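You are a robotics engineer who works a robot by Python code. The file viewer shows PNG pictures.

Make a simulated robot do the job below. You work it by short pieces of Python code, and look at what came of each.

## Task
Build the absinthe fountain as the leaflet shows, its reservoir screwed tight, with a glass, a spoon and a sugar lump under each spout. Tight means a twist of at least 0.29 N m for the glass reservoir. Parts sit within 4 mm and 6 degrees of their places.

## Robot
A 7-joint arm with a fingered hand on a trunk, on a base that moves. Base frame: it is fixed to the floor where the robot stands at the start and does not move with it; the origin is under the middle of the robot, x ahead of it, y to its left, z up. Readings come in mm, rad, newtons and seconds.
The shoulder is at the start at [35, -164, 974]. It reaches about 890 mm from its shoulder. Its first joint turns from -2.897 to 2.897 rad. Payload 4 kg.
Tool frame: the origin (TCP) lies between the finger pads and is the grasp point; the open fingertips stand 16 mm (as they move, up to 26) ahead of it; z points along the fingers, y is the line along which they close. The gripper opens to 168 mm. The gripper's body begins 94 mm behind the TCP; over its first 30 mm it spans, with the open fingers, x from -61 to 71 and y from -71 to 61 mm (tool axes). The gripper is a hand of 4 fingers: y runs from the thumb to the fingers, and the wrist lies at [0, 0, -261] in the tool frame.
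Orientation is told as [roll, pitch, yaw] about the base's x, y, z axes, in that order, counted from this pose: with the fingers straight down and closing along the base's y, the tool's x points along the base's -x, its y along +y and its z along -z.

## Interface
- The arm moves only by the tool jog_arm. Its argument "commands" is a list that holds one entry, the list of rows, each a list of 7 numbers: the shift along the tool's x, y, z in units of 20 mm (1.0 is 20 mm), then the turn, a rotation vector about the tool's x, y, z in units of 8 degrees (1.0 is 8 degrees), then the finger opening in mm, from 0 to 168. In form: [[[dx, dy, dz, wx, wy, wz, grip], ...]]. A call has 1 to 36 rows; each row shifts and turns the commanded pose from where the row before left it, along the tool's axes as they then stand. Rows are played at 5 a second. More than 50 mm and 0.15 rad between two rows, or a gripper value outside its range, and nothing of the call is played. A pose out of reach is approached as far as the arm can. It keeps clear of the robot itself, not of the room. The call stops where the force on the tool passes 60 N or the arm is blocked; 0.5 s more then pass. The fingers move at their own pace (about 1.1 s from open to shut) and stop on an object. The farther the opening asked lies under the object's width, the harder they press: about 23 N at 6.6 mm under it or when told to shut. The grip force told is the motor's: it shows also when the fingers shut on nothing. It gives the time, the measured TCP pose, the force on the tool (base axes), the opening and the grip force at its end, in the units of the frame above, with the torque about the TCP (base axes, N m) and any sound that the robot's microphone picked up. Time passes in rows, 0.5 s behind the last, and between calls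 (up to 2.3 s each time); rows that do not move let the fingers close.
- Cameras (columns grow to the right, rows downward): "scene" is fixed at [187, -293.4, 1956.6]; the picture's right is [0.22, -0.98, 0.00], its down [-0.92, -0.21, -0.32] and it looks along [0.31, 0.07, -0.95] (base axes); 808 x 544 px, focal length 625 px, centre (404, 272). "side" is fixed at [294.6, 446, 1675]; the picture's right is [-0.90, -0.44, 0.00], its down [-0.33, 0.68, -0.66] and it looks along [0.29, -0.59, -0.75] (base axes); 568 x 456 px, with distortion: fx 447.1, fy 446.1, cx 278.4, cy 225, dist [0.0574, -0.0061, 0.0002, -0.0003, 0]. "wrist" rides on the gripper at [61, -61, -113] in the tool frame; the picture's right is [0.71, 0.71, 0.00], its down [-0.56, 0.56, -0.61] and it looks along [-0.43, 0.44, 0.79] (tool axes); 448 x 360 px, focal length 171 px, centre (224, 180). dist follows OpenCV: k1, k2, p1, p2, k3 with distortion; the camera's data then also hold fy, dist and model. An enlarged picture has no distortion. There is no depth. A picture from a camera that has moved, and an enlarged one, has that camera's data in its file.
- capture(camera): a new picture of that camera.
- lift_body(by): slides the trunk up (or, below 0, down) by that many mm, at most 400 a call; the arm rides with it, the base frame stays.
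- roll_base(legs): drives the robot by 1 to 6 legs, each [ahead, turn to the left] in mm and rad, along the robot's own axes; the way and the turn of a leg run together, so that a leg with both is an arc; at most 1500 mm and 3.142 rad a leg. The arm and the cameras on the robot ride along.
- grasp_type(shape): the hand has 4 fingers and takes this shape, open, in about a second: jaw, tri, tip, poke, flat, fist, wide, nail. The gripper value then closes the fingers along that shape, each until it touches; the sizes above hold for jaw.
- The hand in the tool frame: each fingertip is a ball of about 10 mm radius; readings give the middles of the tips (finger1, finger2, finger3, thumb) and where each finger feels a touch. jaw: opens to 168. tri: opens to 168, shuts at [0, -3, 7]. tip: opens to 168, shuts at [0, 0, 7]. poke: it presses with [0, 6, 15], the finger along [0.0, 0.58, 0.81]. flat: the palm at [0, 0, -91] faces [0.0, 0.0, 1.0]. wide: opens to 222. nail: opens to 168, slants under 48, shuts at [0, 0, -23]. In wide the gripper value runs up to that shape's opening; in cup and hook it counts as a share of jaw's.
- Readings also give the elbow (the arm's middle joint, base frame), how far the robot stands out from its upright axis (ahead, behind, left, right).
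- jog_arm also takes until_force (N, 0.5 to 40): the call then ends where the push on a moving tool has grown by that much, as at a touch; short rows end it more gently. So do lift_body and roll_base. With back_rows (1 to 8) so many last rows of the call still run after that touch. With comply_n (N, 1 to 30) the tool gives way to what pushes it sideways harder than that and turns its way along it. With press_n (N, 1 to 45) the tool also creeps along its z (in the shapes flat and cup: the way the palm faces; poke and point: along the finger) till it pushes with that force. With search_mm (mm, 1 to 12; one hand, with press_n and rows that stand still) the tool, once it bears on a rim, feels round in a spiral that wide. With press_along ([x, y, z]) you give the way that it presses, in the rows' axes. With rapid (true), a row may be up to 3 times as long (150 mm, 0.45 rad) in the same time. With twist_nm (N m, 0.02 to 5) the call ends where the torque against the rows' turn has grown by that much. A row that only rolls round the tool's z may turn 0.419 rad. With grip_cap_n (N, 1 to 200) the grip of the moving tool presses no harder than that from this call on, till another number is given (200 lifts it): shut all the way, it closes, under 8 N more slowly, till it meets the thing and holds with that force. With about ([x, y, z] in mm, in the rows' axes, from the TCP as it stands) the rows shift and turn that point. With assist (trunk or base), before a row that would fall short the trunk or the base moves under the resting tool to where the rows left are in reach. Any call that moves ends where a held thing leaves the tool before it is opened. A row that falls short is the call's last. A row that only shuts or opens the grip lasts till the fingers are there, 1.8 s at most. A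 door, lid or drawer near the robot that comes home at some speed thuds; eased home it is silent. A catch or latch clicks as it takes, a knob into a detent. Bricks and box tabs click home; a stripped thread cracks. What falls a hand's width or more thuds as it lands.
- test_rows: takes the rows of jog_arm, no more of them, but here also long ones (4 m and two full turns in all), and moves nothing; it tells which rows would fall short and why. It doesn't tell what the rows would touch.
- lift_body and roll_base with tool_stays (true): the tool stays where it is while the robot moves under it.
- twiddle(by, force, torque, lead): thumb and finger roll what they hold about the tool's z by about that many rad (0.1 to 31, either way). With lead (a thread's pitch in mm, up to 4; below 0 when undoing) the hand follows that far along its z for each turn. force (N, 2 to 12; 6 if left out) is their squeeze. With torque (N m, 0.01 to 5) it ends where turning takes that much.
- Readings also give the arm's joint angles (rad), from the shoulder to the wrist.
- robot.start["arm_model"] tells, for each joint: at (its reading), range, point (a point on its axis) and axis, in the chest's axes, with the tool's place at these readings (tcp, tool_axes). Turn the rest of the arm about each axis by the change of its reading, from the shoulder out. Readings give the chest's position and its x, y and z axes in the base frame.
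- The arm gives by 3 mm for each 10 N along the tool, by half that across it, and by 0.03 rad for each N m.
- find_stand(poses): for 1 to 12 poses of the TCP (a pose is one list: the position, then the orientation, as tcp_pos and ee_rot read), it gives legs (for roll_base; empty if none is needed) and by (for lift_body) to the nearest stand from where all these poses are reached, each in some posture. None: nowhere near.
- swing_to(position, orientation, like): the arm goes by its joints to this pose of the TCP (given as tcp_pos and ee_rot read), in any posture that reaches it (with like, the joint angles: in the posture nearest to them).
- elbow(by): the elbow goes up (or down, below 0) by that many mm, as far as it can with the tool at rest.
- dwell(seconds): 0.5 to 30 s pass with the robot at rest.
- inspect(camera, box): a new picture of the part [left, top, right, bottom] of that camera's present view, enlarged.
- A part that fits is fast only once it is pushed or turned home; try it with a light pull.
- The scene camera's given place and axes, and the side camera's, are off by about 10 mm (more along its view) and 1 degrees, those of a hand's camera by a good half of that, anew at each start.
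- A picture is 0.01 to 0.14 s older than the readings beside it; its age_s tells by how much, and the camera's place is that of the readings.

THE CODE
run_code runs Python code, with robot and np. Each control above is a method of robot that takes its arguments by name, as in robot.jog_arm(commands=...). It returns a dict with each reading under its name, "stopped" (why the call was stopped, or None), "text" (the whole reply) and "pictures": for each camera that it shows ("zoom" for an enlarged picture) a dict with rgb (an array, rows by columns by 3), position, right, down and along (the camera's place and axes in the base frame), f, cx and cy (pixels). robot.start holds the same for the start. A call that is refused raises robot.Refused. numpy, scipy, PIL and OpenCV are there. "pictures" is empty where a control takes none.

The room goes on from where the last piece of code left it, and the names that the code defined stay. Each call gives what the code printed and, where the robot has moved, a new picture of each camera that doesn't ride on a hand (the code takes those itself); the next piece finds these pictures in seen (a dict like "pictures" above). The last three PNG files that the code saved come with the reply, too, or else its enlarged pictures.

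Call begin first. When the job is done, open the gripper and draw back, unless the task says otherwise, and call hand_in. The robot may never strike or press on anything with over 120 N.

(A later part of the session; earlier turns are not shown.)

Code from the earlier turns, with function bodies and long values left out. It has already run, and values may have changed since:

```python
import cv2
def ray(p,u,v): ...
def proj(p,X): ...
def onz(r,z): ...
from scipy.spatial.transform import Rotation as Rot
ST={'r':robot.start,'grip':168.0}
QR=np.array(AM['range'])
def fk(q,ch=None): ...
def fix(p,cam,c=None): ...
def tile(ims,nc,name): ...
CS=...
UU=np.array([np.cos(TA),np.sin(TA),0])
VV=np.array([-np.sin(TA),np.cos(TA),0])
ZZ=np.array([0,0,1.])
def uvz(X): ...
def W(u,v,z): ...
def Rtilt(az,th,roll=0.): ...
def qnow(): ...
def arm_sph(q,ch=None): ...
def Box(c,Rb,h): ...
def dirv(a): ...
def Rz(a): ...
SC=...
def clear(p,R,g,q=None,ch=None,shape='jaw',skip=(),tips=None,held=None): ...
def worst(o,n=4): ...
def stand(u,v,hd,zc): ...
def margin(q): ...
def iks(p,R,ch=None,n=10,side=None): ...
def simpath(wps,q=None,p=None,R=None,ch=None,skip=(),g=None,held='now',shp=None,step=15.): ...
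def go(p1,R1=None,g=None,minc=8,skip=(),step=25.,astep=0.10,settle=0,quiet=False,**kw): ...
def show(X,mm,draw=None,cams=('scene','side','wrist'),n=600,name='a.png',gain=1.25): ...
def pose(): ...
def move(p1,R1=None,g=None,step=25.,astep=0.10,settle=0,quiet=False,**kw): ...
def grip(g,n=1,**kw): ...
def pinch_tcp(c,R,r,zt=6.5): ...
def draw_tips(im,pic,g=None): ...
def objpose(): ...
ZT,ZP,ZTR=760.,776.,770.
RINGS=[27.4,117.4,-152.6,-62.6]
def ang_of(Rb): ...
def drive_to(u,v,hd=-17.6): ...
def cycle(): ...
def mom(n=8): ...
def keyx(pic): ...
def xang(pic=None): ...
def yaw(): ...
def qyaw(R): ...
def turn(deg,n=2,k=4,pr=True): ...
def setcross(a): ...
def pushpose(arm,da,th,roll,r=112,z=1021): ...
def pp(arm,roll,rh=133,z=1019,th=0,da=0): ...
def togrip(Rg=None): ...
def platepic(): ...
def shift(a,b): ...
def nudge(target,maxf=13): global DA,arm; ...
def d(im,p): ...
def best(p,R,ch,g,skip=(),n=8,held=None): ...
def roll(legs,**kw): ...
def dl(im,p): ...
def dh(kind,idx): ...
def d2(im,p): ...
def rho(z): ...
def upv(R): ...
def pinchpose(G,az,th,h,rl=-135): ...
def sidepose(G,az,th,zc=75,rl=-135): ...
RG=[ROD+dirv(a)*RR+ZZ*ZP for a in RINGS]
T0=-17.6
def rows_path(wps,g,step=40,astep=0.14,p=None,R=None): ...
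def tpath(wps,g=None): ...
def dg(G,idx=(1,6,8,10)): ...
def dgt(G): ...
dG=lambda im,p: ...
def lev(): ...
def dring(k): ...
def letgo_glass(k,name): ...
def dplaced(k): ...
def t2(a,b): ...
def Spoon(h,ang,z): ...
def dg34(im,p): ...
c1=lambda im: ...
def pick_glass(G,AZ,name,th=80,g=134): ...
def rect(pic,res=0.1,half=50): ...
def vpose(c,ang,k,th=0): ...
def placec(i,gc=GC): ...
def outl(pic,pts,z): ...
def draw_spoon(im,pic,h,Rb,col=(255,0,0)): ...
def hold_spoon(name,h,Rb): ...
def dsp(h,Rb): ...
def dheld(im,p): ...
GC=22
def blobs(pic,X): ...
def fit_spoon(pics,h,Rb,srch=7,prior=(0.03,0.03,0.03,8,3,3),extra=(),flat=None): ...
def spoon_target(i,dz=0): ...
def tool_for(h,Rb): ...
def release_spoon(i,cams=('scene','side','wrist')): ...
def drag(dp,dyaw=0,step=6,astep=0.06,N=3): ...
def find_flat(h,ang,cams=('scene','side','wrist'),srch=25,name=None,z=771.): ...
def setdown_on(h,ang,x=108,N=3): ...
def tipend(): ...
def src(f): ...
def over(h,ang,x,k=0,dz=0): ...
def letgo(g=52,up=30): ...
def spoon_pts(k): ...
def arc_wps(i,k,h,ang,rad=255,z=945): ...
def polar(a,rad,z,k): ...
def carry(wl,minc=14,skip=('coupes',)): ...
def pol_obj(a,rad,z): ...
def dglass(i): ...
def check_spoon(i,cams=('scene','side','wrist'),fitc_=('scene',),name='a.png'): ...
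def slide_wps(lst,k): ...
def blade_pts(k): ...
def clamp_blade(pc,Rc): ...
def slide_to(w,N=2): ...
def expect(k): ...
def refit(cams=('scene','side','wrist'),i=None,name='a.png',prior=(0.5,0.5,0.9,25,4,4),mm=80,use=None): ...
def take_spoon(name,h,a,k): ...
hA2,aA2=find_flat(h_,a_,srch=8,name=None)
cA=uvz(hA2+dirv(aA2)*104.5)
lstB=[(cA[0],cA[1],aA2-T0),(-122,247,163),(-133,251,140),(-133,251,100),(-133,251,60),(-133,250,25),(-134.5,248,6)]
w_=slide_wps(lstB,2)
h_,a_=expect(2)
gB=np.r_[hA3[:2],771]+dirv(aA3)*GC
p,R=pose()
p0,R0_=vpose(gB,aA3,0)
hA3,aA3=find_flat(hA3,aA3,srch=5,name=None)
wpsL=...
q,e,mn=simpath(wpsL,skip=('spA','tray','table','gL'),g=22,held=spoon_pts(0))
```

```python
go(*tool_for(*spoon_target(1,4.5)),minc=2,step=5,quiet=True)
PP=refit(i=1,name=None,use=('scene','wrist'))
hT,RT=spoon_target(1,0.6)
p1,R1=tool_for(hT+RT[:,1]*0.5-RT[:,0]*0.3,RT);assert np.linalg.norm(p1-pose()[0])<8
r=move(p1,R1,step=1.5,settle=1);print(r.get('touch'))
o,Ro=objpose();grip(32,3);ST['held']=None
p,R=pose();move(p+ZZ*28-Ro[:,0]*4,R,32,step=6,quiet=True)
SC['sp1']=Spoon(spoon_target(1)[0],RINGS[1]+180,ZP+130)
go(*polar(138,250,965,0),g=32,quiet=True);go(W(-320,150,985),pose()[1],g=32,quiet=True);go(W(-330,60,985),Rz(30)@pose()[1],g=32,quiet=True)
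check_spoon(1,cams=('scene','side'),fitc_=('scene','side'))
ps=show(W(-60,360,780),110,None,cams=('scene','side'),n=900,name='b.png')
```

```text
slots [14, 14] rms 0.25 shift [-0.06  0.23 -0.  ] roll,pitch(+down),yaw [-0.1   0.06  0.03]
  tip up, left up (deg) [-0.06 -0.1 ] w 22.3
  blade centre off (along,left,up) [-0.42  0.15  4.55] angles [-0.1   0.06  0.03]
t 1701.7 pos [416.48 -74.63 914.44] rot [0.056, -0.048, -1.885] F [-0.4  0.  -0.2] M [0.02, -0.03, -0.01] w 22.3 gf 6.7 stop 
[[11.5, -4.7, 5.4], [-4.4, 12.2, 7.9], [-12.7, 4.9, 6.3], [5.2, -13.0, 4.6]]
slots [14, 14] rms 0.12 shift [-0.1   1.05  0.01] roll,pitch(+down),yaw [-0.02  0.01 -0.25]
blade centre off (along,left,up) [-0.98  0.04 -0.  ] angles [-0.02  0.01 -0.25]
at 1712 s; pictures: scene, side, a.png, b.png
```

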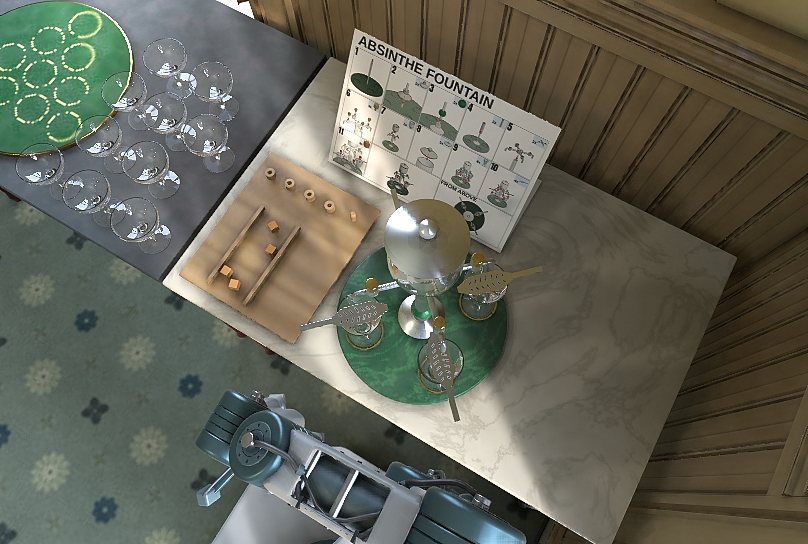

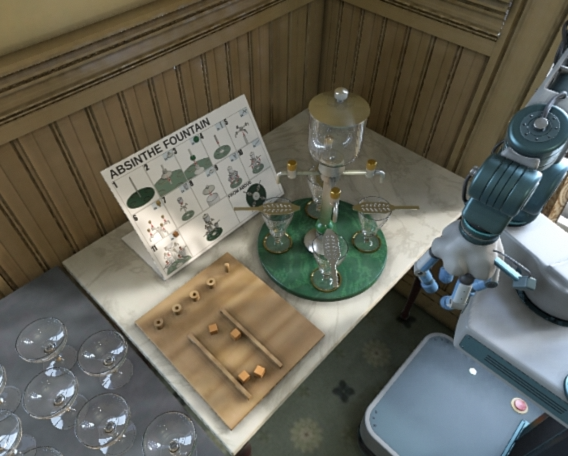

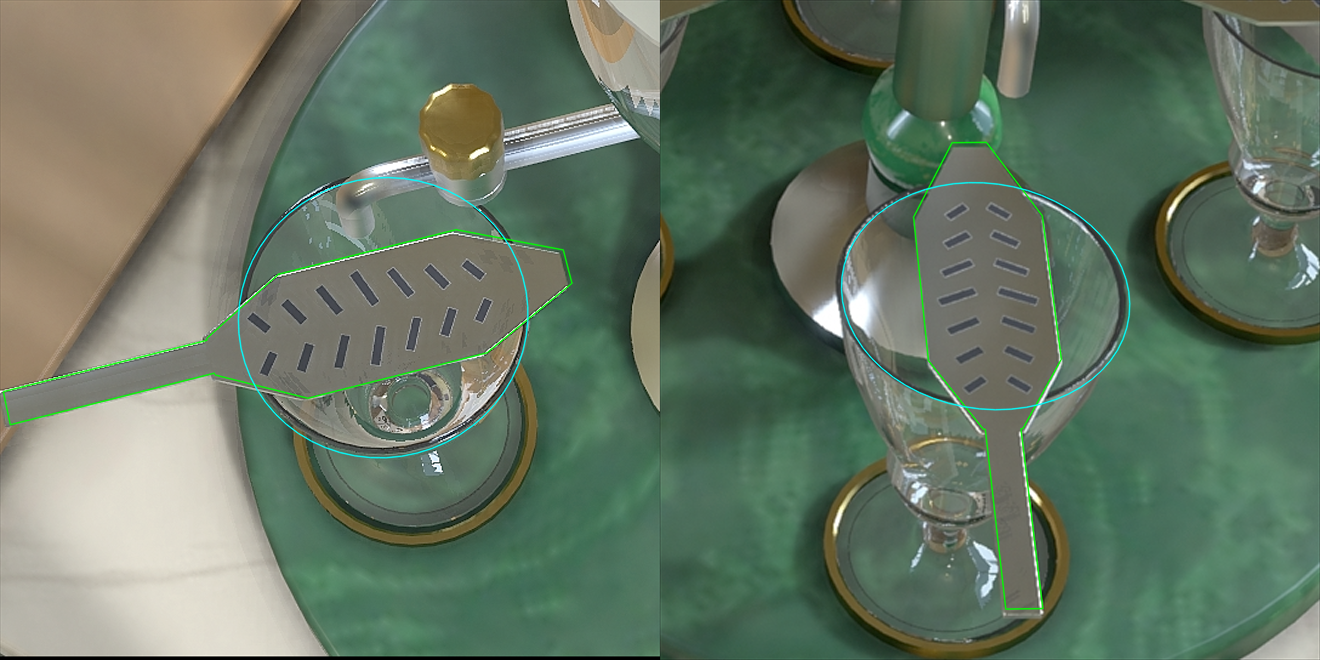

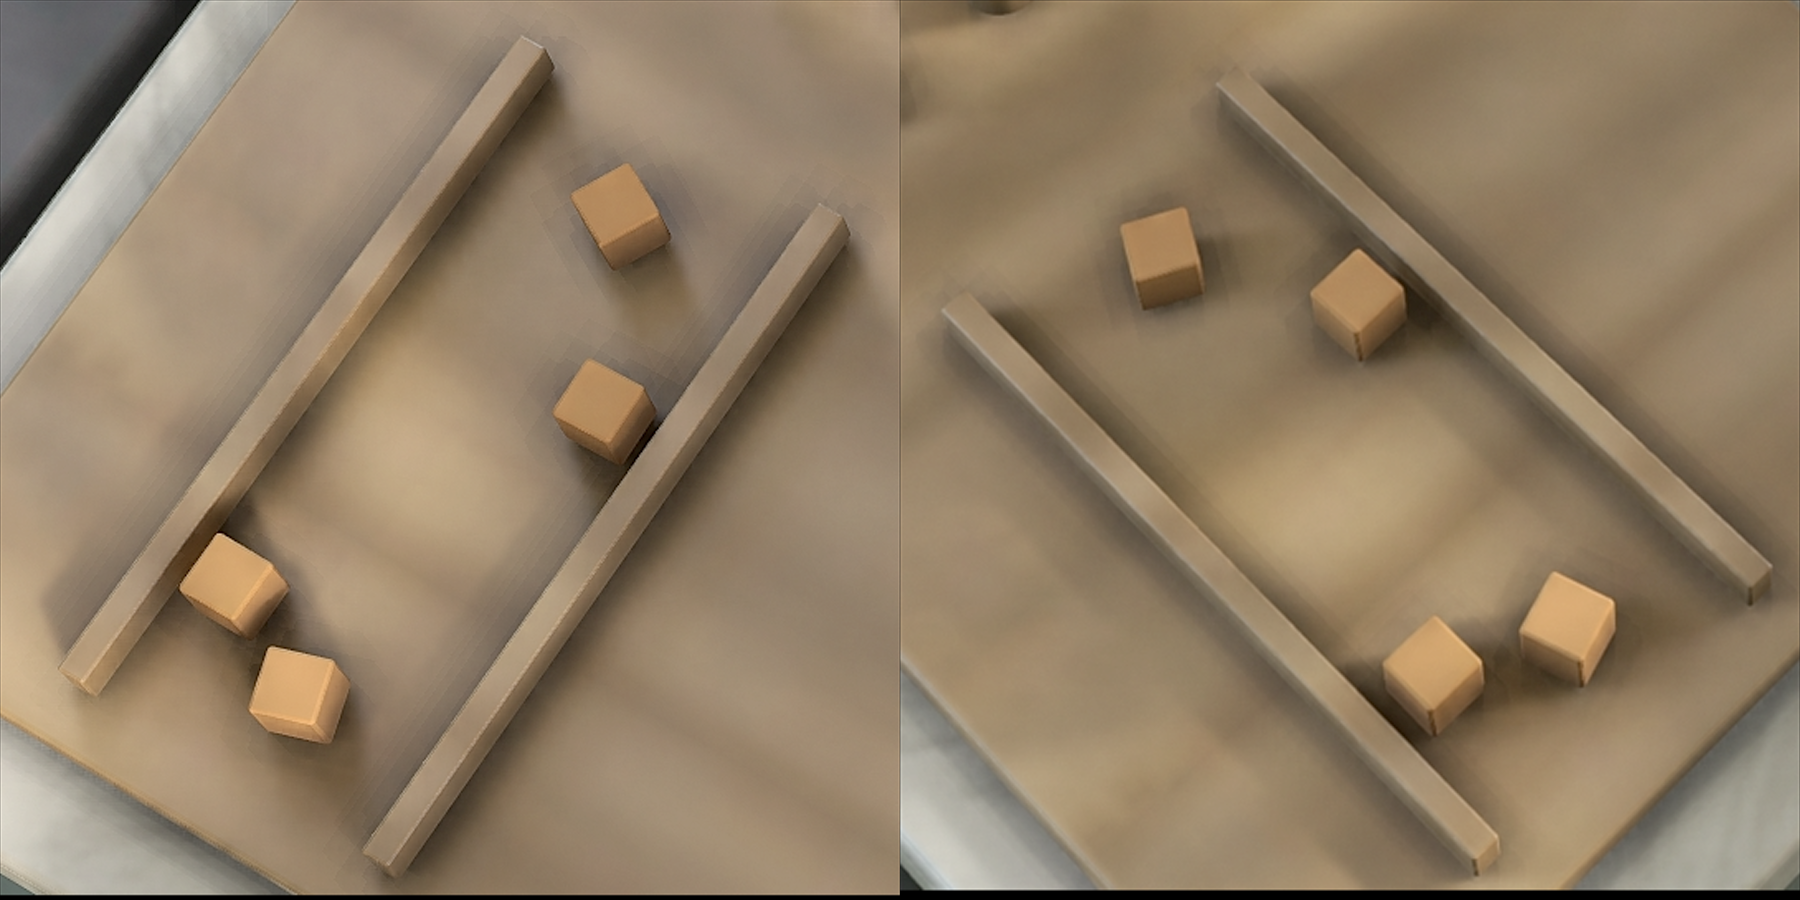

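```python
from scipy.optimize import minimize
from scipy.spatial import ConvexHull
from scipy.ndimage import gaussian_filter,map_coordinates
CUV=np.array([[a,b,c] for a in(-1,1) for b in(-1,1) for c in(-1,1)],float)
CUE=[(i,j) for i in range(8) for j in range(i+1,8) if np.abs(CUV[i]-CUV[j]).sum()==2]
def cube_pts(c,Rb,s):
    b=0.35
    P=[]
    for v in CUV:
        for k in range(3):
            w=v*(np.array(s)*np.ones(3)/2-b);w[k]+=v[k]*b;P.append(w)
    return np.array(c)+np.array(P)@Rb.T
def draw_cube(im,pic,c,Rb,s=None,col=(255,0,0)):
    s=CS if s is None else s
    X=np.array(c)+(CUV*np.array(s)/2)@Rb.T;cam=pic['position']
    for i,j in CUE:
        m=(CUV[i]+CUV[j])/2;vis=False
        for k in range(3):
            if m[k]!=0:
                n=Rb[:,k]*m[k]
                if n@(cam-X[i])>0: vis=True
        if vis:
            uv=proj(pic,X[[i,j]]);cv2.line(im,tuple(int(round(x*16)) for x in uv[0]),tuple(int(round(x*16)) for x in uv[1]),col,1,cv2.LINE_AA,4)
def satmap(pic,X,sig=0.35):
    a=pic['rgb'].astype(float);sc=pic['f']/((np.array(X)-pic['position'])@pic['along'])
    return gaussian_filter((a[...,0]-a[...,2])/(a[...,0]+a[...,2]+20),sig*sc),sc
def sil_score(pic,M,sc,c,Rb,s,d=0.7):
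    uv=proj(pic,cube_pts(c,Rb,s));H=uv[ConvexHull(uv).vertices];ce=H.mean(0);tot=0;L=0
    for a,b in zip(H,np.roll(H,-1,0)):
        l=np.linalg.norm(b-a)
        if l<2*sc: continue
        n=np.array([b[1]-a[1],a[0]-b[0]])/l
        if n@(a-ce)<0: n=-n
        P=a+(b-a)*np.linspace(.08,.92,12)[:,None]
        g=map_coordinates(M,(P-n*d*sc).T[::-1],order=1,mode='nearest')-map_coordinates(M,(P+n*d*sc).T[::-1],order=1,mode='nearest')
        tot+=np.tanh(np.clip(g,0,None)/0.15).mean()*l;L+=l
    return tot/L
def fit_cube(pics,c,yaw,s=None,free=(0,1,3),yaws=(0,),Rb=None):
    """x: dx,dy,dz,dyaw,ds,rx,ry"""
    s=CS if s is None else s
    if Rb is None: Rb=Rz(yaw)
    free=list(free);sc_=np.array([1,1,1,5,1,5,5.]);bst=None
    def un(y,y0):
        x=np.zeros(7);x[free]=y;x=x*sc_
        return np.array(c)+x[:3],Rz(x[3]+y0)@Rb@Rot.from_rotvec(np.radians([x[5],x[6],0])).as_matrix(),np.array(s)+x[4]
    Ms={sg:[satmap(p_,c,sg) for p_ in pics] for sg in(1.0,0.3)}
    for y0 in yaws:
        y=np.zeros(len(free))
        for sg,d in((1.0,1.6),(0.3,0.6)):
            f=lambda y:-np.mean([sil_score(p_,M,sc,*un(y,y0),d=d) for p_,(M,sc) in zip(pics,Ms[sg])])
            r_=minimize(f,y,method='Nelder-Mead',options=dict(initial_simplex=np.vstack([y,y+np.eye(len(y))*sg]),xatol=0.02,fatol=1e-4));y=r_.x
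        if bst is None or r_.fun<bst[0]: bst=(r_.fun,)+un(y,y0)
    return bst[1],bst[2],bst[3],round(-bst[0],2)
CS=16.5
CU={};ims=[]
for k,(u_,v_) in enumerate([(12,359),(-33,333),(-116,384),(-130,355)]):
    c=W(u_,v_,778.2);pics=show(c,30,None,cams=('scene','side'),n=450,name=None)
    c2,R2,s2,sc=fit_cube(pics,c,T0,16.5,free=(0,1,2,3,4),yaws=(0,22,45,67));print(k,uvz(c2).round(1),round((ang_of(R2)-T0)%90,1),s2.round(2),sc)
    CU[k]=(c2,R2)
    for p_ in pics:
        im=p_['rgb'].copy();draw_cube(im,p_,c2,R2,s2);ims.append(im)
tile(ims,4,'a.png')
```

```text
0 [ 11.6 358.6 779.5] 62.3 16.97 0.58
1 [-33.3 332.6 778.8] 1.3 17.26 0.5
2 [-116.3  384.4  779.2] 1.4 16.83 0.32
3 [-130.8  355.3  779.2] 16.7 17.84 0.38
at 1712 s; pictures: a.png
```

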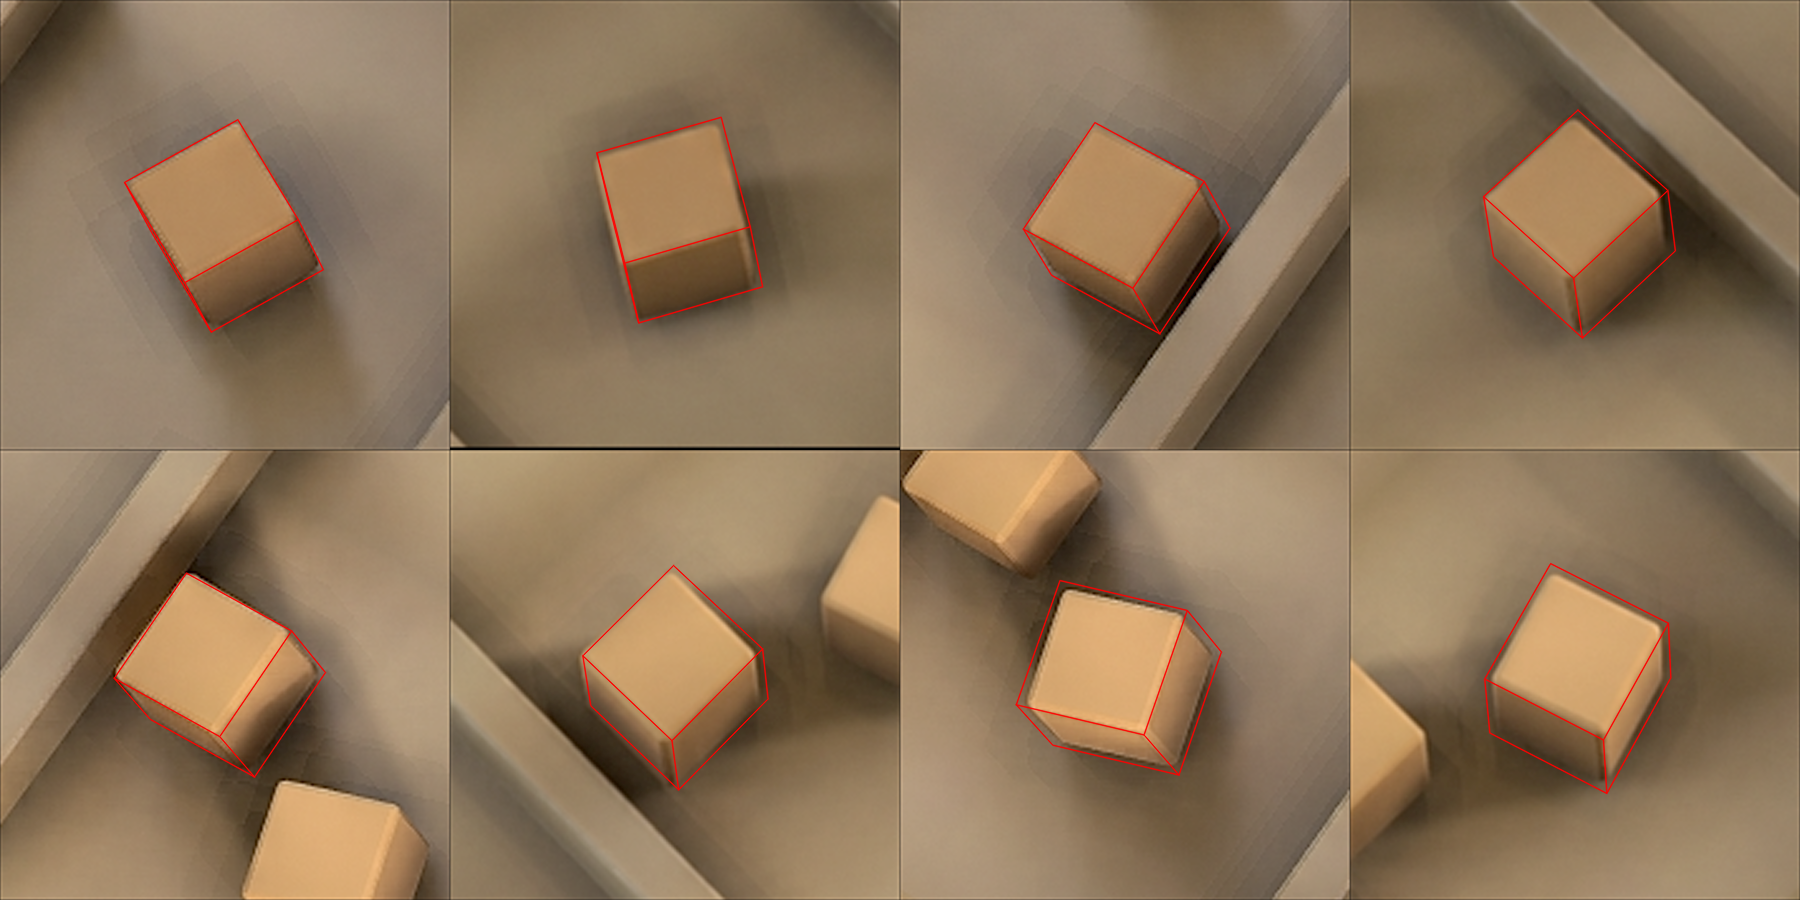

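```python
CS=16.4;RP=24.3;GH=13.2
for k in range(4):
    c,Rb=CU[k];c=np.r_[c[:2],770.4+CS/2];CU[k]=(c,Rb);SC['cu%d'%k]=Box(c,Rb,(CS/2,)*3)
def cpose(c,az,th,k=0,gh=None):
    """c: cube centre; the two lower fingers pinch it; k=0 camera below, 2 on top"""
    gh=GH if gh is None else gh
    Ra=Rtilt(az,th,45);return pinch_tcp(np.array(c)+ZZ*(gh-CS/2),Ra,RP),Rtilt(az,th,45+90*k)
def ctarget(i,dz=0): return RG[i]+ZZ*(133+CS/2+dz)
for th in (38,42,46,50,55):
    for k in (0,1,2):
        p_,R_=cpose(ctarget(2),RINGS[2]+180,th,k)
        print(th,k,worst(clear(p_,R_,2*(RP-9.5)),4))
```

```text
38 0 [(3.3, 'sp2', 'tip0'), (5.3, 'gN', 'tip0'), (20.1, 'cross', 'palm'), (32.6, 'key2', 'prox1')]
38 1 [(3.3, 'sp2', 'tip2'), (5.3, 'gN', 'tip2'), (20.1, 'cross', 'palm'), (32.6, 'key2', 'prox0')]
38 2 [(3.3, 'sp2', 'tip1'), (5.3, 'gN', 'tip1'), (20.1, 'cross', 'palm'), (25.4, 'key2', 'cam')]
42 0 [(3.3, 'sp2', 'tip0'), (5.3, 'gN', 'tip0'), (21.9, 'cross', 'prox1'), (35.8, 'key2', 'knuckle1')]
42 1 [(3.3, 'sp2', 'tip2'), (5.3, 'gN', 'tip2'), (21.9, 'cross', 'prox0'), (35.8, 'key2', 'knuckle0')]
42 2 [(3.3, 'sp2', 'tip1'), (5.3, 'gN', 'tip1'), (21.9, 'cross', 'prox3'), (31.7, 'key2', 'cam')]
46 0 [(3.4, 'sp2', 'tip0'), (5.4, 'gN', 'tip0'), (23.1, 'cross', 'dist1'), (37.4, 'key2', 'knuckle1')]
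46 1 [(3.4, 'sp2', 'tip2'), (5.4, 'gN', 'tip2'), (23.1, 'cross', 'dist0'), (37.4, 'key2', 'knuckle0')]
46 2 [(3.4, 'sp2', 'tip1'), (5.4, 'gN', 'tip1'), (23.1, 'cross', 'dist3'), (37.4, 'key2', 'knuckle3')]
50 0 [(3.4, 'sp2', 'tip0'), (5.4, 'gN', 'tip0'), (21.7, 'cross', 'dist1'), (39.7, 'key2', 'knuckle1')]
50 1 [(3.4, 'sp2', 'tip2'), (5.4, 'gN', 'tip2'), (21.7, 'cross', 'dist0'), (39.7, 'key2', 'knuckle0')]
50 2 [(3.4, 'sp2', 'tip1'), (5.4, 'gN', 'tip1'), (21.7, 'cross', 'dist3'), (39.7, 'key2', 'knuckle3')]
55 0 [(3.4, 'sp2', 'tip0'), (5.4, 'gN', 'tip0'), (20.9, 'cross', 'dist1'), (43.4, 'key2', 'knuckle1')]
55 1 [(3.4, 'sp2', 'tip2'), (5.4, 'gN', 'tip2'), (20.9, 'cross', 'dist0'), (43.4, 'key2', 'knuckle0')]
55 2 [(3.4, 'sp2', 'tip1'), (5.4, 'gN', 'tip1'), (20.9, 'cross', 'dist3'), (43.4, 'key2', 'knuckle3')]
at 1712 s; pictures: none, as the robot has not moved
```

```python
import time
t0=time.time()
def reach(p_,R_,ch,g=30,skip=(),n=6):
    out=[]
    for q in iks(p_,R_,ch,n):
        C2,R2,N2=arm_sph(q,ch);w=min((float((f(C2)-R2).min()),k) for k,f in SC.items() if k not in skip)
        out.append((round(w[0]),round(margin(q),2),q.round(2).tolist(),w[1]))
    out.sort(key=lambda o:-min(o[0],40)-60*min(o[1],0.4))
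    return out[0] if out else None
for i in range(4):
    print('glass',i)
    for (u_,v_) in [(-540,-113),(-650,-113),(-500,150),(-650,150),(-500,400),(-620,450)]:
        for zc in (1105,950):
            ch=stand(u_,v_,-17.6,zc);o=[]
            for k in (0,2):
                p_,R_=cpose(ctarget(i),RINGS[i]+180,44,k);b=reach(p_,R_,ch)
                if b and b[0]>10 and b[1]>0.1: o.append((k,)+b)
            if o: print('  ',u_,v_,zc,o)
print(time.time()-t0)
```

```text
glass 0
glass 1
   -540 -113 1105 [(0, 147, 0.55, [-1.77, 1.15, 0.5, 2.02, 0.81, 0.34, 0.22], 'cross'), (2, 106, 0.42, [0.15, -1.59, 0.59, 1.91, 1.04, 0.88, -2.47], 'sp2')]
   -540 -113 950 [(0, 149, 0.36, [-2.05, 1.43, 0.43, 1.48, 1.1, 0.7, -0.35], 'cross')]
   -650 -113 1105 [(0, 148, 0.64, [-1.77, 1.3, 0.81, 1.43, 0.83, 0.45, -0.07], 'cross'), (2, 146, 0.57, [-1.03, 0.34, 0.51, 2.0, 0.84, 0.38, -2.88], 'cross')]
   -650 -113 950 [(0, 149, 0.39, [-1.6, 1.07, 0.54, 1.29, 1.08, 0.7, -0.45], 'cross')]
   -500 150 1105 [(0, 149, 0.25, [-1.73, 2.04, 0.27, 2.32, 0.33, -0.15, -0.38], 'cross'), (2, 149, 0.11, [-1.51, 1.89, 0.18, 2.45, 0.29, -0.21, 2.72], 'cross')]
   -500 150 950 [(0, 113, 0.13, [-1.11, 1.53, -0.48, 2.43, 0.28, 0.44, -0.64], 'table'), (2, 150, 0.26, [-1.36, 1.76, -0.31, 2.3, 0.29, 0.4, 2.53], 'table')]
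   -650 150 1105 [(0, 149, 0.64, [-1.38, 1.6, 0.51, 1.92, 0.38, 0.02, -0.37], 'cross'), (2, 149, 0.42, [-1.75, 1.93, 0.69, 1.61, 0.41, 0.16, 2.74], 'cross')]
   -650 150 950 [(0, 150, 0.8, [-1.32, 1.53, 0.2, 1.76, 0.43, 0.46, -0.55], 'cross'), (2, 150, 0.52, [-0.92, 1.07, -0.04, 2.05, 0.47, 0.42, 2.64], 'cross')]
   -500 400 1105 [(2, 148, 0.34, [1.98, -1.95, 0.35, 2.22, 0.5, -0.03, 2.97], 'cross')]
   -500 400 950 [(0, 149, 0.31, [2.09, -2.05, 0.07, 1.93, 0.55, 0.46, -0.46], 'cross'), (2, 40, 0.45, [-0.56, 1.91, -0.02, 2.03, -0.42, 0.41, 2.11], 'coupes')]
   -620 450 1105 [(0, 150, 0.66, [-0.67, 1.69, 0.63, 1.7, -0.17, 0.06, -0.95], 'cross'), (2, 150, 0.62, [-0.71, 1.74, 0.65, 1.66, -0.17, 0.08, 2.2], 'cross')]
   -620 450 950 [(0, 141, 0.48, [0.18, 0.68, -0.08, 2.09, -0.05, 0.37, -0.82], 'table'), (2, 134, 0.57, [-0.01, 0.96, 0.01, 1.99, -0.12, 0.38, 2.28], 'table2')]
glass 2
   -540 -113 1105 [(0, 124, 0.31, [1.65, -1.8, 0.32, 2.26, -0.43, -0.09, -1.31], 'sill'), (2, 142, 0.24, [2.06, -2.12, 0.48, 1.98, -0.48, 0.05, 1.81], 'sill')]
   -540 -113 950 [(0, 130, 0.4, [1.86, -1.96, 0.1, 1.9, -0.51, 0.45, -1.08], 'sill'), (2, 123, 0.46, [1.54, -1.69, -0.09, 2.11, -0.47, 0.42, 2.07], 'sill')]
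   -650 -113 1105 [(0, 146, 0.44, [-0.67, 1.49, 0.45, 2.13, -0.87, 0.42, -1.96], 'cross'), (2, 128, 0.45, [1.82, -1.9, 0.71, 1.58, -0.48, 0.2, 1.91], 'sill')]
   -650 -113 950 [(0, 136, 0.66, [1.18, -1.25, 0.09, 1.91, -0.53, 0.45, -1.09], 'sill'), (2, 143, 0.59, [1.07, -1.13, 0.03, 1.98, -0.54, 0.45, 2.04], 'sill')]
   -500 150 1105 [(0, 146, 0.53, [1.84, -1.06, 0.5, 2.03, -0.86, 0.42, -1.9], 'cross'), (2, 84, 0.41, [0.31, 1.2, 0.44, 2.16, -0.94, 0.87, 0.71], 'sp1')]
   -500 150 950 [(0, 148, 0.27, [2.03, -1.26, 0.38, 1.57, -1.2, 0.73, -1.3], 'cross'), (2, 113, 0.11, [1.12, 0.06, 0.01, 2.1, -1.36, 0.86, 1.55], 'table')]
   -650 150 1105 [(0, 147, 0.6, [1.41, -0.79, 0.69, 1.67, -0.86, 0.44, -1.67], 'cross'), (2, 146, 0.53, [0.65, 0.3, 0.56, 1.93, -0.94, 0.56, 1.18], 'cross')]
   -650 150 950 [(0, 149, 0.29, [1.2, -0.47, 0.41, 1.51, -1.18, 0.72, -1.26], 'cross'), (2, 148, 0.23, [0.96, -0.12, 0.35, 1.61, -1.24, 0.75, 1.81], 'cross')]
glass 3
10.578002452850342
at 1712 s; pictures: none, as the robot has not moved
```

```python
for th in (22,25,28,31,34):
    for k in (0,1,2):
        p_,R_=cpose(ctarget(2),RINGS[2]+180,th,k)
        print(th,k,worst(clear(p_,R_,2*(RP-9.5),skip=('sp2','gN')),3))
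t0=time.time()
for i in (0,3):
  for th in (30,36):
    print('glass',i,th)
    for (u_,v_) in ([(-480,200),(-480,350),(-480,480),(-400,480)] if i==0 else [(-480,-113),(-480,-200),(-420,-200)]):
        for zc in (1105,1000):
            ch=stand(u_,v_,-17.6,zc);o=[]
            for k in (0,1,3):
                p_,R_=cpose(ctarget(i),RINGS[i]+180,th,k);b=reach(p_,R_,ch,n=8)
                if b: o.append((k,)+b)
            if o: print('  ',u_,v_,zc,o)
print(time.time()-t0)
```

```text
22 0 [(0.5, 'key2', 'palm'), (3.3, 'cross', 'palm'), (56.3, 'res', 'palm')]
22 1 [(0.5, 'key2', 'palm'), (3.3, 'cross', 'palm'), (56.3, 'res', 'palm')]
22 2 [(-13.0, 'res', 'cam'), (0.5, 'key2', 'palm'), (3.3, 'cross', 'palm')]
25 0 [(4.9, 'cross', 'palm'), (6.8, 'key2', 'palm'), (61.0, 'tube', 'tip2')]
25 1 [(4.9, 'cross', 'palm'), (6.8, 'key2', 'palm'), (61.0, 'tube', 'tip1')]
25 2 [(-5.8, 'res', 'cam'), (4.9, 'cross', 'palm'), (6.8, 'key2', 'palm')]
28 0 [(7.5, 'cross', 'palm'), (13.1, 'key2', 'palm'), (62.2, 'tube', 'tip1')]
28 1 [(7.5, 'cross', 'palm'), (13.1, 'key2', 'palm'), (62.2, 'tube', 'tip0')]
28 2 [(2.3, 'res', 'cam'), (7.5, 'cross', 'palm'), (13.1, 'key2', 'palm')]
31 0 [(11.2, 'cross', 'palm'), (19.4, 'key2', 'palm'), (63.3, 'tube', 'tip1')]
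31 1 [(11.2, 'cross', 'palm'), (19.4, 'key2', 'palm'), (63.3, 'tube', 'tip0')]
31 2 [(11.1, 'res', 'cam'), (11.2, 'cross', 'palm'), (17.7, 'key2', 'cam')]
34 0 [(15.5, 'cross', 'palm'), (25.7, 'key2', 'palm'), (64.2, 'tube', 'tip1')]
34 1 [(15.5, 'cross', 'palm'), (25.7, 'key2', 'palm'), (64.2, 'tube', 'tip0')]
34 2 [(15.5, 'cross', 'palm'), (20.1, 'res', 'cam'), (20.4, 'key2', 'cam')]
glass 0 30
   -480 200 1105 [(0, 86, 0.43, [-0.27, 0.31, 0.74, 1.44, 1.04, 1.13, 0.61], 'sp1'), (1, 68, 0.48, [-0.11, 0.08, 0.69, 1.52, 0.99, 1.15, 2.29], 'sp1'), (3, 58, 0.49, [0.05, -0.14, 0.68, 1.55, 0.97, 1.17, -0.78], 'sp1')]
   -480 350 1105 [(0, 107, 0.36, [0.13, 0.09, 0.83, 1.28, 1.11, 1.08, 0.36], 'lid'), (1, 106, 0.33, [0.39, -0.26, 0.82, 1.29, 1.13, 1.12, 2.0], 'lid'), (3, 106, 0.36, [0.3, -0.14, 0.81, 1.31, 1.11, 1.1, -1.15], 'lid')]
   -400 480 1105 [(0, 67, 0.56, [0.45, 0.01, 0.7, 1.49, 0.9, 0.92, 0.37], 'coupes'), (1, 81, 0.55, [0.6, -0.2, 0.7, 1.5, 0.92, 0.95, 1.98], 'coupes'), (3, 41, 0.55, [0.16, 0.41, 0.76, 1.38, 0.92, 0.91, -1.33], 'coupes')]
glass 0 36
   -480 200 1105 [(0, 63, 0.11, [-0.04, -0.07, 0.87, 1.3, 1.36, 1.19, 0.44], 'sp1'), (1, 55, 0.03, [0.13, -0.31, 0.89, 1.26, 1.44, 1.23, 1.99], 'sp1'), (3, 66, 0.1, [-0.07, -0.03, 0.87, 1.3, 1.36, 1.18, -1.15], 'sp1')]
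   -400 480 1105 [(0, 52, 0.4, [0.27, 0.19, 0.8, 1.38, 1.06, 0.88, 0.24], 'coupes'), (1, 75, 0.38, [0.54, -0.19, 0.78, 1.42, 1.09, 0.92, 1.89], 'coupes'), (3, 70, 0.39, [0.48, -0.1, 0.78, 1.42, 1.07, 0.91, -1.27], 'coupes')]
glass 3 30
   -480 -113 1105 [(0, 92, 0.04, [0.65, -0.59, 0.95, 1.08, -1.42, 1.23, -1.86], 'sp2'), (1, 57, 0.5, [0.02, 0.25, 0.68, 1.53, -0.96, 1.26, -0.96], 'sp2'), (3, 64, 0.41, [0.39, -0.26, 0.74, 1.45, -1.05, 1.21, 2.4], 'sp2')]
   -480 -113 1000 [(0, -9, 0.04, [0.02, -0.07, 0.64, 1.2, 1.33, 1.96, 1.81], 'lid'), (3, 0, 0.03, [0.13, -0.23, 0.65, 1.18, 1.37, 1.98, 0.25], 'lid')]
   -480 -200 1105 [(0, 107, 0.28, [0.48, -0.57, 0.85, 1.24, -1.19, 1.14, -1.97], 'lid'), (1, 59, 0.49, [-0.03, 0.11, 0.68, 1.54, -0.97, 1.17, -0.79], 'sp2'), (3, 60, 0.43, [-0.34, 0.54, 0.72, 1.47, -1.03, 1.24, 2.32], 'sp2')]
   -420 -200 1105 [(0, 104, 0.56, [0.62, -0.8, 0.63, 1.61, -0.91, 1.02, -2.2], 'sp2'), (1, 86, 0.61, [0.49, -0.64, 0.57, 1.72, -0.86, 1.01, -0.72], 'sp2'), (3, 43, 0.68, [-0.64, 0.93, 0.56, 1.72, -0.79, 1.23, 1.98], 'sp2')]
   -420 -200 1000 [(0, -19, 0.03, [-1.13, 1.25, 0.74, 0.99, 0.89, 1.98, 2.1], 'res'), (3, -19, 0.03, [-1.13, 1.26, 0.74, 0.99, 0.89, 1.98, 0.53], 'res')]
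glass 3 36
   -480 -113 1105 [(0, -30, 0.03, [-0.32, 0.43, 1.01, 1.02, 1.43, 1.95, 1.51], 'lid'), (3, -31, 0.04, [-0.33, 0.44, 1.01, 1.02, 1.43, 1.95, -0.05], 'lid')]
   -480 -200 1105 [(0, 64, 0.1, [0.04, 0.08, 0.87, 1.3, -1.36, 1.19, -2.01], 'sp2'), (1, 64, 0.1, [0.03, 0.08, 0.87, 1.3, -1.36, 1.19, -0.44], 'sp2'), (3, 59, 0.08, [-0.05, 0.2, 0.87, 1.29, -1.39, 1.21, 2.7], 'sp2')]
   -420 -200 1105 [(0, 94, 0.38, [0.55, -0.64, 0.71, 1.56, -1.09, 1.03, -2.13], 'sp2'), (1, 99, 0.36, [0.58, -0.68, 0.73, 1.54, -1.1, 1.03, -0.54], 'sp2'), (3, 89, 0.4, [0.52, -0.6, 0.69, 1.59, -1.07, 1.03, 2.55], 'sp2')]
13.466978073120117
at 1712 s; pictures: none, as the robot has not moved
```

```python
pa=fix(robot.capture(camera='scene')['pictures']['scene'],'scene');pb=fix(robot.capture(camera='side')['pictures']['side'],'side')
for nm,uv in [('leg foot R',(408,318))]:
    print(nm,uvz(onz(ray(pb,*uv),0)).round(0))
for z_ in (200,250,300,350):
    print(z_,[uvz(onz(ray(pa,*uv),z_)).round(0).tolist() for uv in [(322,448),(340,447),(466,525)]],[uvz(onz(ray(pb,*uv),z_)).round(0).tolist() for uv in [(362,425),(368,410),(432,335)]])
print('table corners',[uvz(onz(ray(pa,*uv),760)).round(0).tolist() for uv in [(165,284),(737,257),(612,540)]])
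for k in range(4):
    c,Rb=CU[k];y=(ang_of(Rb)-T0)%90
    for j in range(4):
        az=(y+90*j+180)%360-180;o=[]
        for kk in (0,2):
            p_,R_=cpose(c,az+T0,32.5,kk)
            o.append(worst(clear(p_,R_,42,skip=('tray','table','coupes','cu%d'%k)),2))
        print(k,round(az,1),o)
```

```text
leg foot R [-164. -456.    0.]
200 [[-317.0, 118.0, 200.0], [-290.0, 77.0, 200.0], [-290.0, -313.0, 200.0]] [[-299.0, 91.0, 200.0], [-286.0, 41.0, 200.0], [-293.0, -332.0, 200.0]]
250 [[-317.0, 111.0, 250.0], [-290.0, 71.0, 250.0], [-290.0, -308.0, 250.0]] [[-303.0, 108.0, 250.0], [-290.0, 60.0, 250.0], [-297.0, -301.0, 250.0]]
300 [[-316.0, 104.0, 300.0], [-290.0, 65.0, 300.0], [-290.0, -303.0, 300.0]] [[-307.0, 125.0, 300.0], [-295.0, 79.0, 300.0], [-302.0, -269.0, 300.0]]
350 [[-315.0, 96.0, 350.0], [-290.0, 59.0, 350.0], [-290.0, -298.0, 350.0]] [[-311.0, 143.0, 350.0], [-299.0, 98.0, 350.0], [-306.0, -238.0, 350.0]]
table corners [[-199.0, 487.0, 760.0], [440.0, -492.0, 760.0], [-179.0, -492.0, 760.0]]
0 62.3 [[(2.7, 'cu1', 'dist0'), (3.0, 'rail2', 'dist3')], [(2.7, 'cu1', 'dist2'), (3.0, 'rail2', 'dist1')]]
0 152.3 [[(0.4, 'rail2', 'dist0'), (10.8, 'rail1', 'tip3')], [(0.4, 'rail2', 'dist2'), (10.8, 'rail1', 'tip1')]]
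0 -117.7 [[(2.3, 'rail1', 'dist3'), (6.9, 'cu1', 'tip2')], [(2.3, 'rail1', 'dist1'), (6.9, 'cu1', 'tip0')]]
0 -27.7 [[(-3.3, 'cu1', 'dist3'), (-0.0, 'rail1', 'dist0')], [(-3.3, 'cu1', 'dist1'), (-0.0, 'rail1', 'dist2')]]
1 1.3 [[(-11.6, 'rail2', 'tip3'), (6.8, 'cu0', 'tip1')], [(-11.6, 'rail2', 'tip1'), (6.8, 'cu0', 'tip3')]]
1 91.3 [[(-7.3, 'rail2', 'tip0'), (13.4, 'cu0', 'tip2')], [(-7.3, 'rail2', 'tip2'), (13.4, 'cu0', 'tip0')]]
1 -178.7 [[(-11.7, 'rail2', 'tip0'), (4.6, 'cu0', 'dist3')], [(-11.7, 'rail2', 'tip2'), (4.6, 'cu0', 'dist1')]]
1 -88.7 [[(-3.6, 'cu0', 'dist0'), (6.7, 'rail2', 'tip3')], [(-3.6, 'cu0', 'dist2'), (6.7, 'rail2', 'tip1')]]
2 1.4 [[(-12.5, 'cu3', 'tip3'), (-11.7, 'rail1', 'tip0')], [(-12.5, 'cu3', 'tip1'), (-11.7, 'rail1', 'tip2')]]
2 91.4 [[(-3.3, 'cu3', 'dist0'), (7.5, 'rail1', 'tip3')], [(-3.3, 'cu3', 'dist2'), (7.5, 'rail1', 'tip1')]]
2 -178.6 [[(-11.7, 'rail1', 'tip3'), (1.1, 'cu3', 'tip0')], [(-11.7, 'rail1', 'tip1'), (1.1, 'cu3', 'tip2')]]
2 -88.6 [[(-26.3, 'cp1', 'cam'), (-7.0, 'rail1', 'tip0')], [(-7.0, 'rail1', 'tip2'), (6.7, 'cu3', 'tip0')]]
3 16.7 [[(-2.8, 'rail2', 'tip3'), (5.5, 'cu2', 'tip0')], [(-2.8, 'rail2', 'tip1'), (5.5, 'cu2', 'tip2')]]
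3 106.7 [[(2.3, 'rail2', 'dist0'), (6.7, 'cu2', 'tip2')], [(2.3, 'rail2', 'dist2'), (6.7, 'cu2', 'tip0')]]
3 -163.3 [[(-9.7, 'cu2', 'tip3'), (3.4, 'rail1', 'dist3')], [(-9.7, 'cu2', 'tip1'), (3.4, 'rail1', 'dist1')]]
3 -73.3 [[(-9.8, 'cu2', 'tip0'), (6.1, 'rail1', 'dist0')], [(-9.8, 'cu2', 'tip2'), (6.1, 'rail1', 'dist2')]]
at 1712 s; pictures: none, as the robot has not moved
```

```python
TH=32.
def q1scan(p_,R_,ch,q1s=np.arange(-1.6,1.61,0.4),skip=()):
    cp,cR=ch;out=[]
    for q1 in q1s:
        w=cR.T@(p_-261*R_[:,2]-cp);j2=np.array([60+166*np.cos(q1),-166*np.sin(q1)])
        az=np.arctan2(w[1]-j2[1],w[0]-j2[0]);bq=None
        for q7 in(-2,0,2):
          for q5,q6 in((0.8,1.),(-0.8,1.),(0,0.2)):
            q0=np.array([q1,(-az-q1+np.pi)%(2*np.pi)-np.pi,0.6,1.5,q5,q6,q7]);q=q0.copy()
            for it in range(40):
                t,Rt,P,A=fk(q,ch);e=np.r_[(p_-t)/200.,Rot.from_matrix(R_@Rt.T).as_rotvec()]
                if np.linalg.norm(e)<1e-3: break
                J=np.vstack([np.cross(A,t-P).T/200.,A.T]);J[:,0]=0
                dq=J.T@np.linalg.solve(J@J.T+2e-3*np.eye(6),e);q=np.clip(q+dq*min(1,0.4/np.abs(dq).max()),QR[:,0],QR[:,1])
            if np.linalg.norm(e)<2e-3 and (bq is None or margin(q)>margin(bq)): bq=q
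        if bq is not None:
            C2,R2,N2=arm_sph(bq,ch);w=min((round(float((f(C2)-R2).min())),k) for k,f in SC.items() if k not in skip)
            out.append((bq.round(2).tolist(),w))
    return out
ch=stand(-460,-160,-17.6,1107)
for nm,(p_,R_) in [('pick3',cpose(CU[3][0],106.7+T0,TH,0)),('R',cpose(ctarget(3),RINGS[3]+180,TH,0)),('pick2',cpose(CU[2][0],91.4+T0,TH,0)),('N',cpose(ctarget(2),RINGS[2]+180,TH,0))]:
    print(nm)
    for o in q1scan(p_,R_,ch): print('   ',o)
print(QR.T)
```

```text
pick3
    ([-1.6, 1.07, 0.88, 1.79, -0.57, 0.28, -1.9], (55, 'cross'))
    ([-1.2, 0.54, 0.79, 2.0, -0.52, 0.11, -1.86], (58, 'cross'))
    ([-0.8, -0.07, 0.77, 2.04, -0.46, 0.0, -1.7], (60, 'cross'))
    ([-0.4, -0.66, 0.81, 1.91, -0.39, 0.01, -1.51], (56, 'lid'))
    ([-0.0, -1.17, 0.93, 1.63, -0.35, 0.13, -1.35], (28, 'lid'))
    ([0.4, -1.6, 1.13, 1.2, -0.36, 0.34, -1.25], (16, 'lid'))
R
    ([-0.8, 0.92, 1.04, 0.92, 1.36, 1.91, 1.6], (-37, 'lid'))
    ([-0.4, 0.73, 0.72, 1.5, -1.04, 1.3, -2.51], (61, 'sp2'))
    ([-0.0, 0.18, 0.63, 1.65, -0.93, 1.18, -2.5], (38, 'sp2'))
    ([0.4, -0.37, 0.71, 1.53, -1.03, 1.13, -2.26], (69, 'sp2'))
pick2
    ([-1.6, 0.97, 0.86, 1.8, -0.46, 0.13, -1.61], (85, 'cross'))
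    ([-1.2, 0.43, 0.78, 1.99, -0.4, -0.03, -1.54], (88, 'cross'))
    ([-0.8, -0.18, 0.77, 2.01, -0.31, -0.1, -1.36], (89, 'cross'))
    ([-0.4, -0.76, 0.83, 1.85, -0.22, -0.05, -1.17], (61, 'sp2'))
    ([-0.0, -1.26, 0.96, 1.54, -0.18, 0.1, -1.06], (38, 'sp2'))
    ([0.4, -1.67, 1.19, 1.07, -0.18, 0.34, -1.0], (35, 'lid'))
N
    ([-1.2, 2.17, 0.08, 2.49, -0.67, 0.57, -2.17], (115, 'lid'))
    ([1.2, -1.89, -0.04, 2.56, -0.05, 0.06, -0.87], (92, 'sill'))
    ([1.6, -2.15, 0.15, 2.33, -0.12, 0.12, -0.97], (79, 'sill'))
[[-2.86 -2.36 -1.47  0.03 -1.47 -2.01 -3.  ]
 [ 2.86  2.36  2.06  2.57  1.47  2.01  3.  ]]
at 1712 s; pictures: none, as the robot has not moved
```

```python
roll([(-120,0)]);drive_to(-560,-163)
print(uvz(pose()[0]),qnow().round(2))
def cube_held(c,Rb,p=None,R=None):
    if p is None: p,R=pose()
    X=np.array(c)+(CUV*(CS/2-1))@Rb.T;return ((X-p)@R,np.ones(8))
def cw(u_,v_,z_,az,th=None,k=0): return cpose(W(u_,v_,z_),az+T0,TH if th is None else th,k)
c3=CU[3][0];az3=106.7
pk=cpose(c3,az3+T0,TH,0)
pre=[cw(-280,230,960,40,10),cw(-200,330,950,90,25),(pk[0]+ZZ*100,pk[1]),pk]
q,e,mn=simpath(pre,g=42,skip=('tray','table','cu3'));print(q.round(2),round(e,2),worst(mn,4))
car=[(pk[0]+ZZ*100,pk[1]),cw(-200,300,955,90),cw(-260,150,960,70),cw(-260,0,960,60),cw(-230,-150,960,70),cw(-130,-240,960,85),cw(-50,-260,960,100)]
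hd_=cube_held(c3,CU[3][1],*pk)
q2,p_,R_=q,pk[0],pk[1]
for x_ in car:
    q2,e,mn=simpath([x_],q2,p_,R_,g=28,skip=('tray','table','cu3'),held=hd_);p_,R_=x_;print(q2.round(2),round(e,2),worst(mn,2))
print(tpath(pre+car))
```

```text
base [-655.3 -114.5  -17.6] stop None
base [-564.  -161.4  -17.2] stop None
[-356.67   13.06  985.97] [ 0.28 -1.91 -0.29  2.43  0.    1.    1.05]
[-0.02 -0.92  1.07  1.35 -0.46  0.33 -1.46] 0.0 [(2.4, 'rail2', 'dist0'), (6.4, 'cu2', 'tip2'), (12.1, 'rail1', 'tip2'), (27.4, 'cu1', 'knuckle3')]
[ 0.   -0.94  0.83  1.38 -0.5   0.51 -1.36] 0.0 [(8.4, 'cu2', 'tip3'), (18.8, 'rail2', 'dist0')]
[ 0.15 -1.3   0.39  1.82 -0.23  0.4  -1.05] 0.0 [(67.3, 'sp1', 'cam'), (74.7, 'lid', 'fore')]
[ 0.35 -1.78 -0.06  2.39  0.12  0.26 -0.63] 0.0 [(80.2, 'sp1', 'knuckle3'), (120.2, 'cross', 'cam')]
[ 0.97 -2.14 -0.24  2.57  0.07  0.26 -0.69] 0.0 [(94.0, 'sp1', 'tip3'), (98.8, 'sill', 'elbow')]
[ 1.46 -1.54 -0.15  2.52 -0.56  0.45 -1.59] 0.0 [(69.2, 'sp2', 'tip3'), (75.3, 'sill', 'shoulder')]
[ 1.39 -1.1   0.29  2.01 -0.82  0.78 -1.95] 0.0 [(31.6, 'sill', 'j5'), (57.0, 'sp2', 'held')]
[ 1.12 -0.77  0.6   1.55 -1.09  1.02 -1.93] 0.0 [(25.4, 'rail', 'j5'), (31.9, 'sill', 'j5')]
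('every row is in reach', 18)
at 1717 s; pictures: scene, side
```

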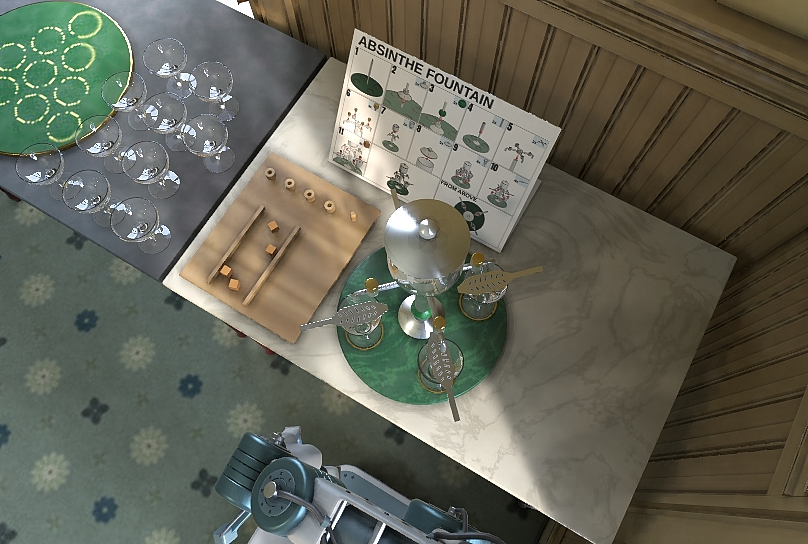

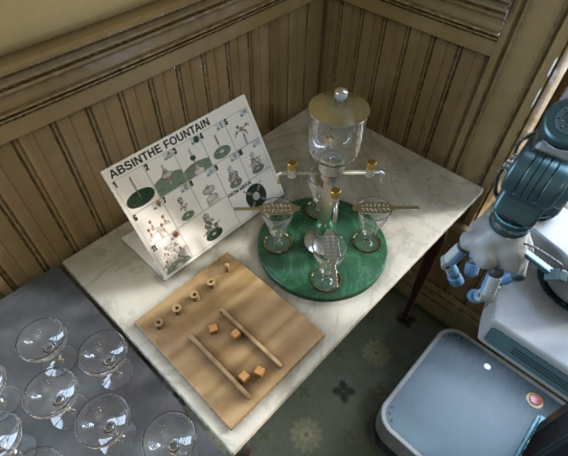

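```python
for x_ in pre[:3]:
    go(*x_,g=42,minc=15,quiet=True,step=35,astep=0.13);p,R=pose();print(uvz(p).round(0),qnow().round(2),worst(clear(p,R,42,qnow()),2))
go(pk[0]+ZZ*22,pk[1],42,minc=5,step=12)
def dcu(c,Rb,tips=True): return lambda im,p_:(draw_cube(im,p_,c,Rb),draw_tips(im,p_) if tips else None)
ps=show(c3+ZZ*8,50,dcu(*CU[3]),n=660)
```

```text
[-267.  238.  978.] [-0.09 -1.42  0.24  1.9   0.2   0.88 -0.13] [(120.7, 'sp1', 'tip2'), (125.9, 'sp2', 'link1')]
[-201.  343.  967.] [-0.03 -1.17  0.48  1.66 -0.19  0.59 -1.02] [(125.4, 'sp2', 'link1'), (127.6, 'sp1', 'cam')]
[-134.  367.  898.] [-0.02 -0.92  0.83  1.4  -0.5   0.49 -1.38] [(70.9, 'lid', 'fore'), (73.2, 'res', 'fore')]
t 1726.3 pos [490.44 139.14 820.56] rot [0.418, -0.39, 0.687] F [-0.1  0.1  0.5] M [-0.01, 0.02, -0.02] w 42.3 gf 0.0 stop 
    q [-0.03, -0.91, 0.99, 1.39, -0.47, 0.36, -1.45] clear [(10.4, 'cu3', 'tip0'), (13.7, 'cu2', 'tip3'), (19.6, 'rail2', 'tip0')]
at 1726 s; pictures: scene, side, a.png
```

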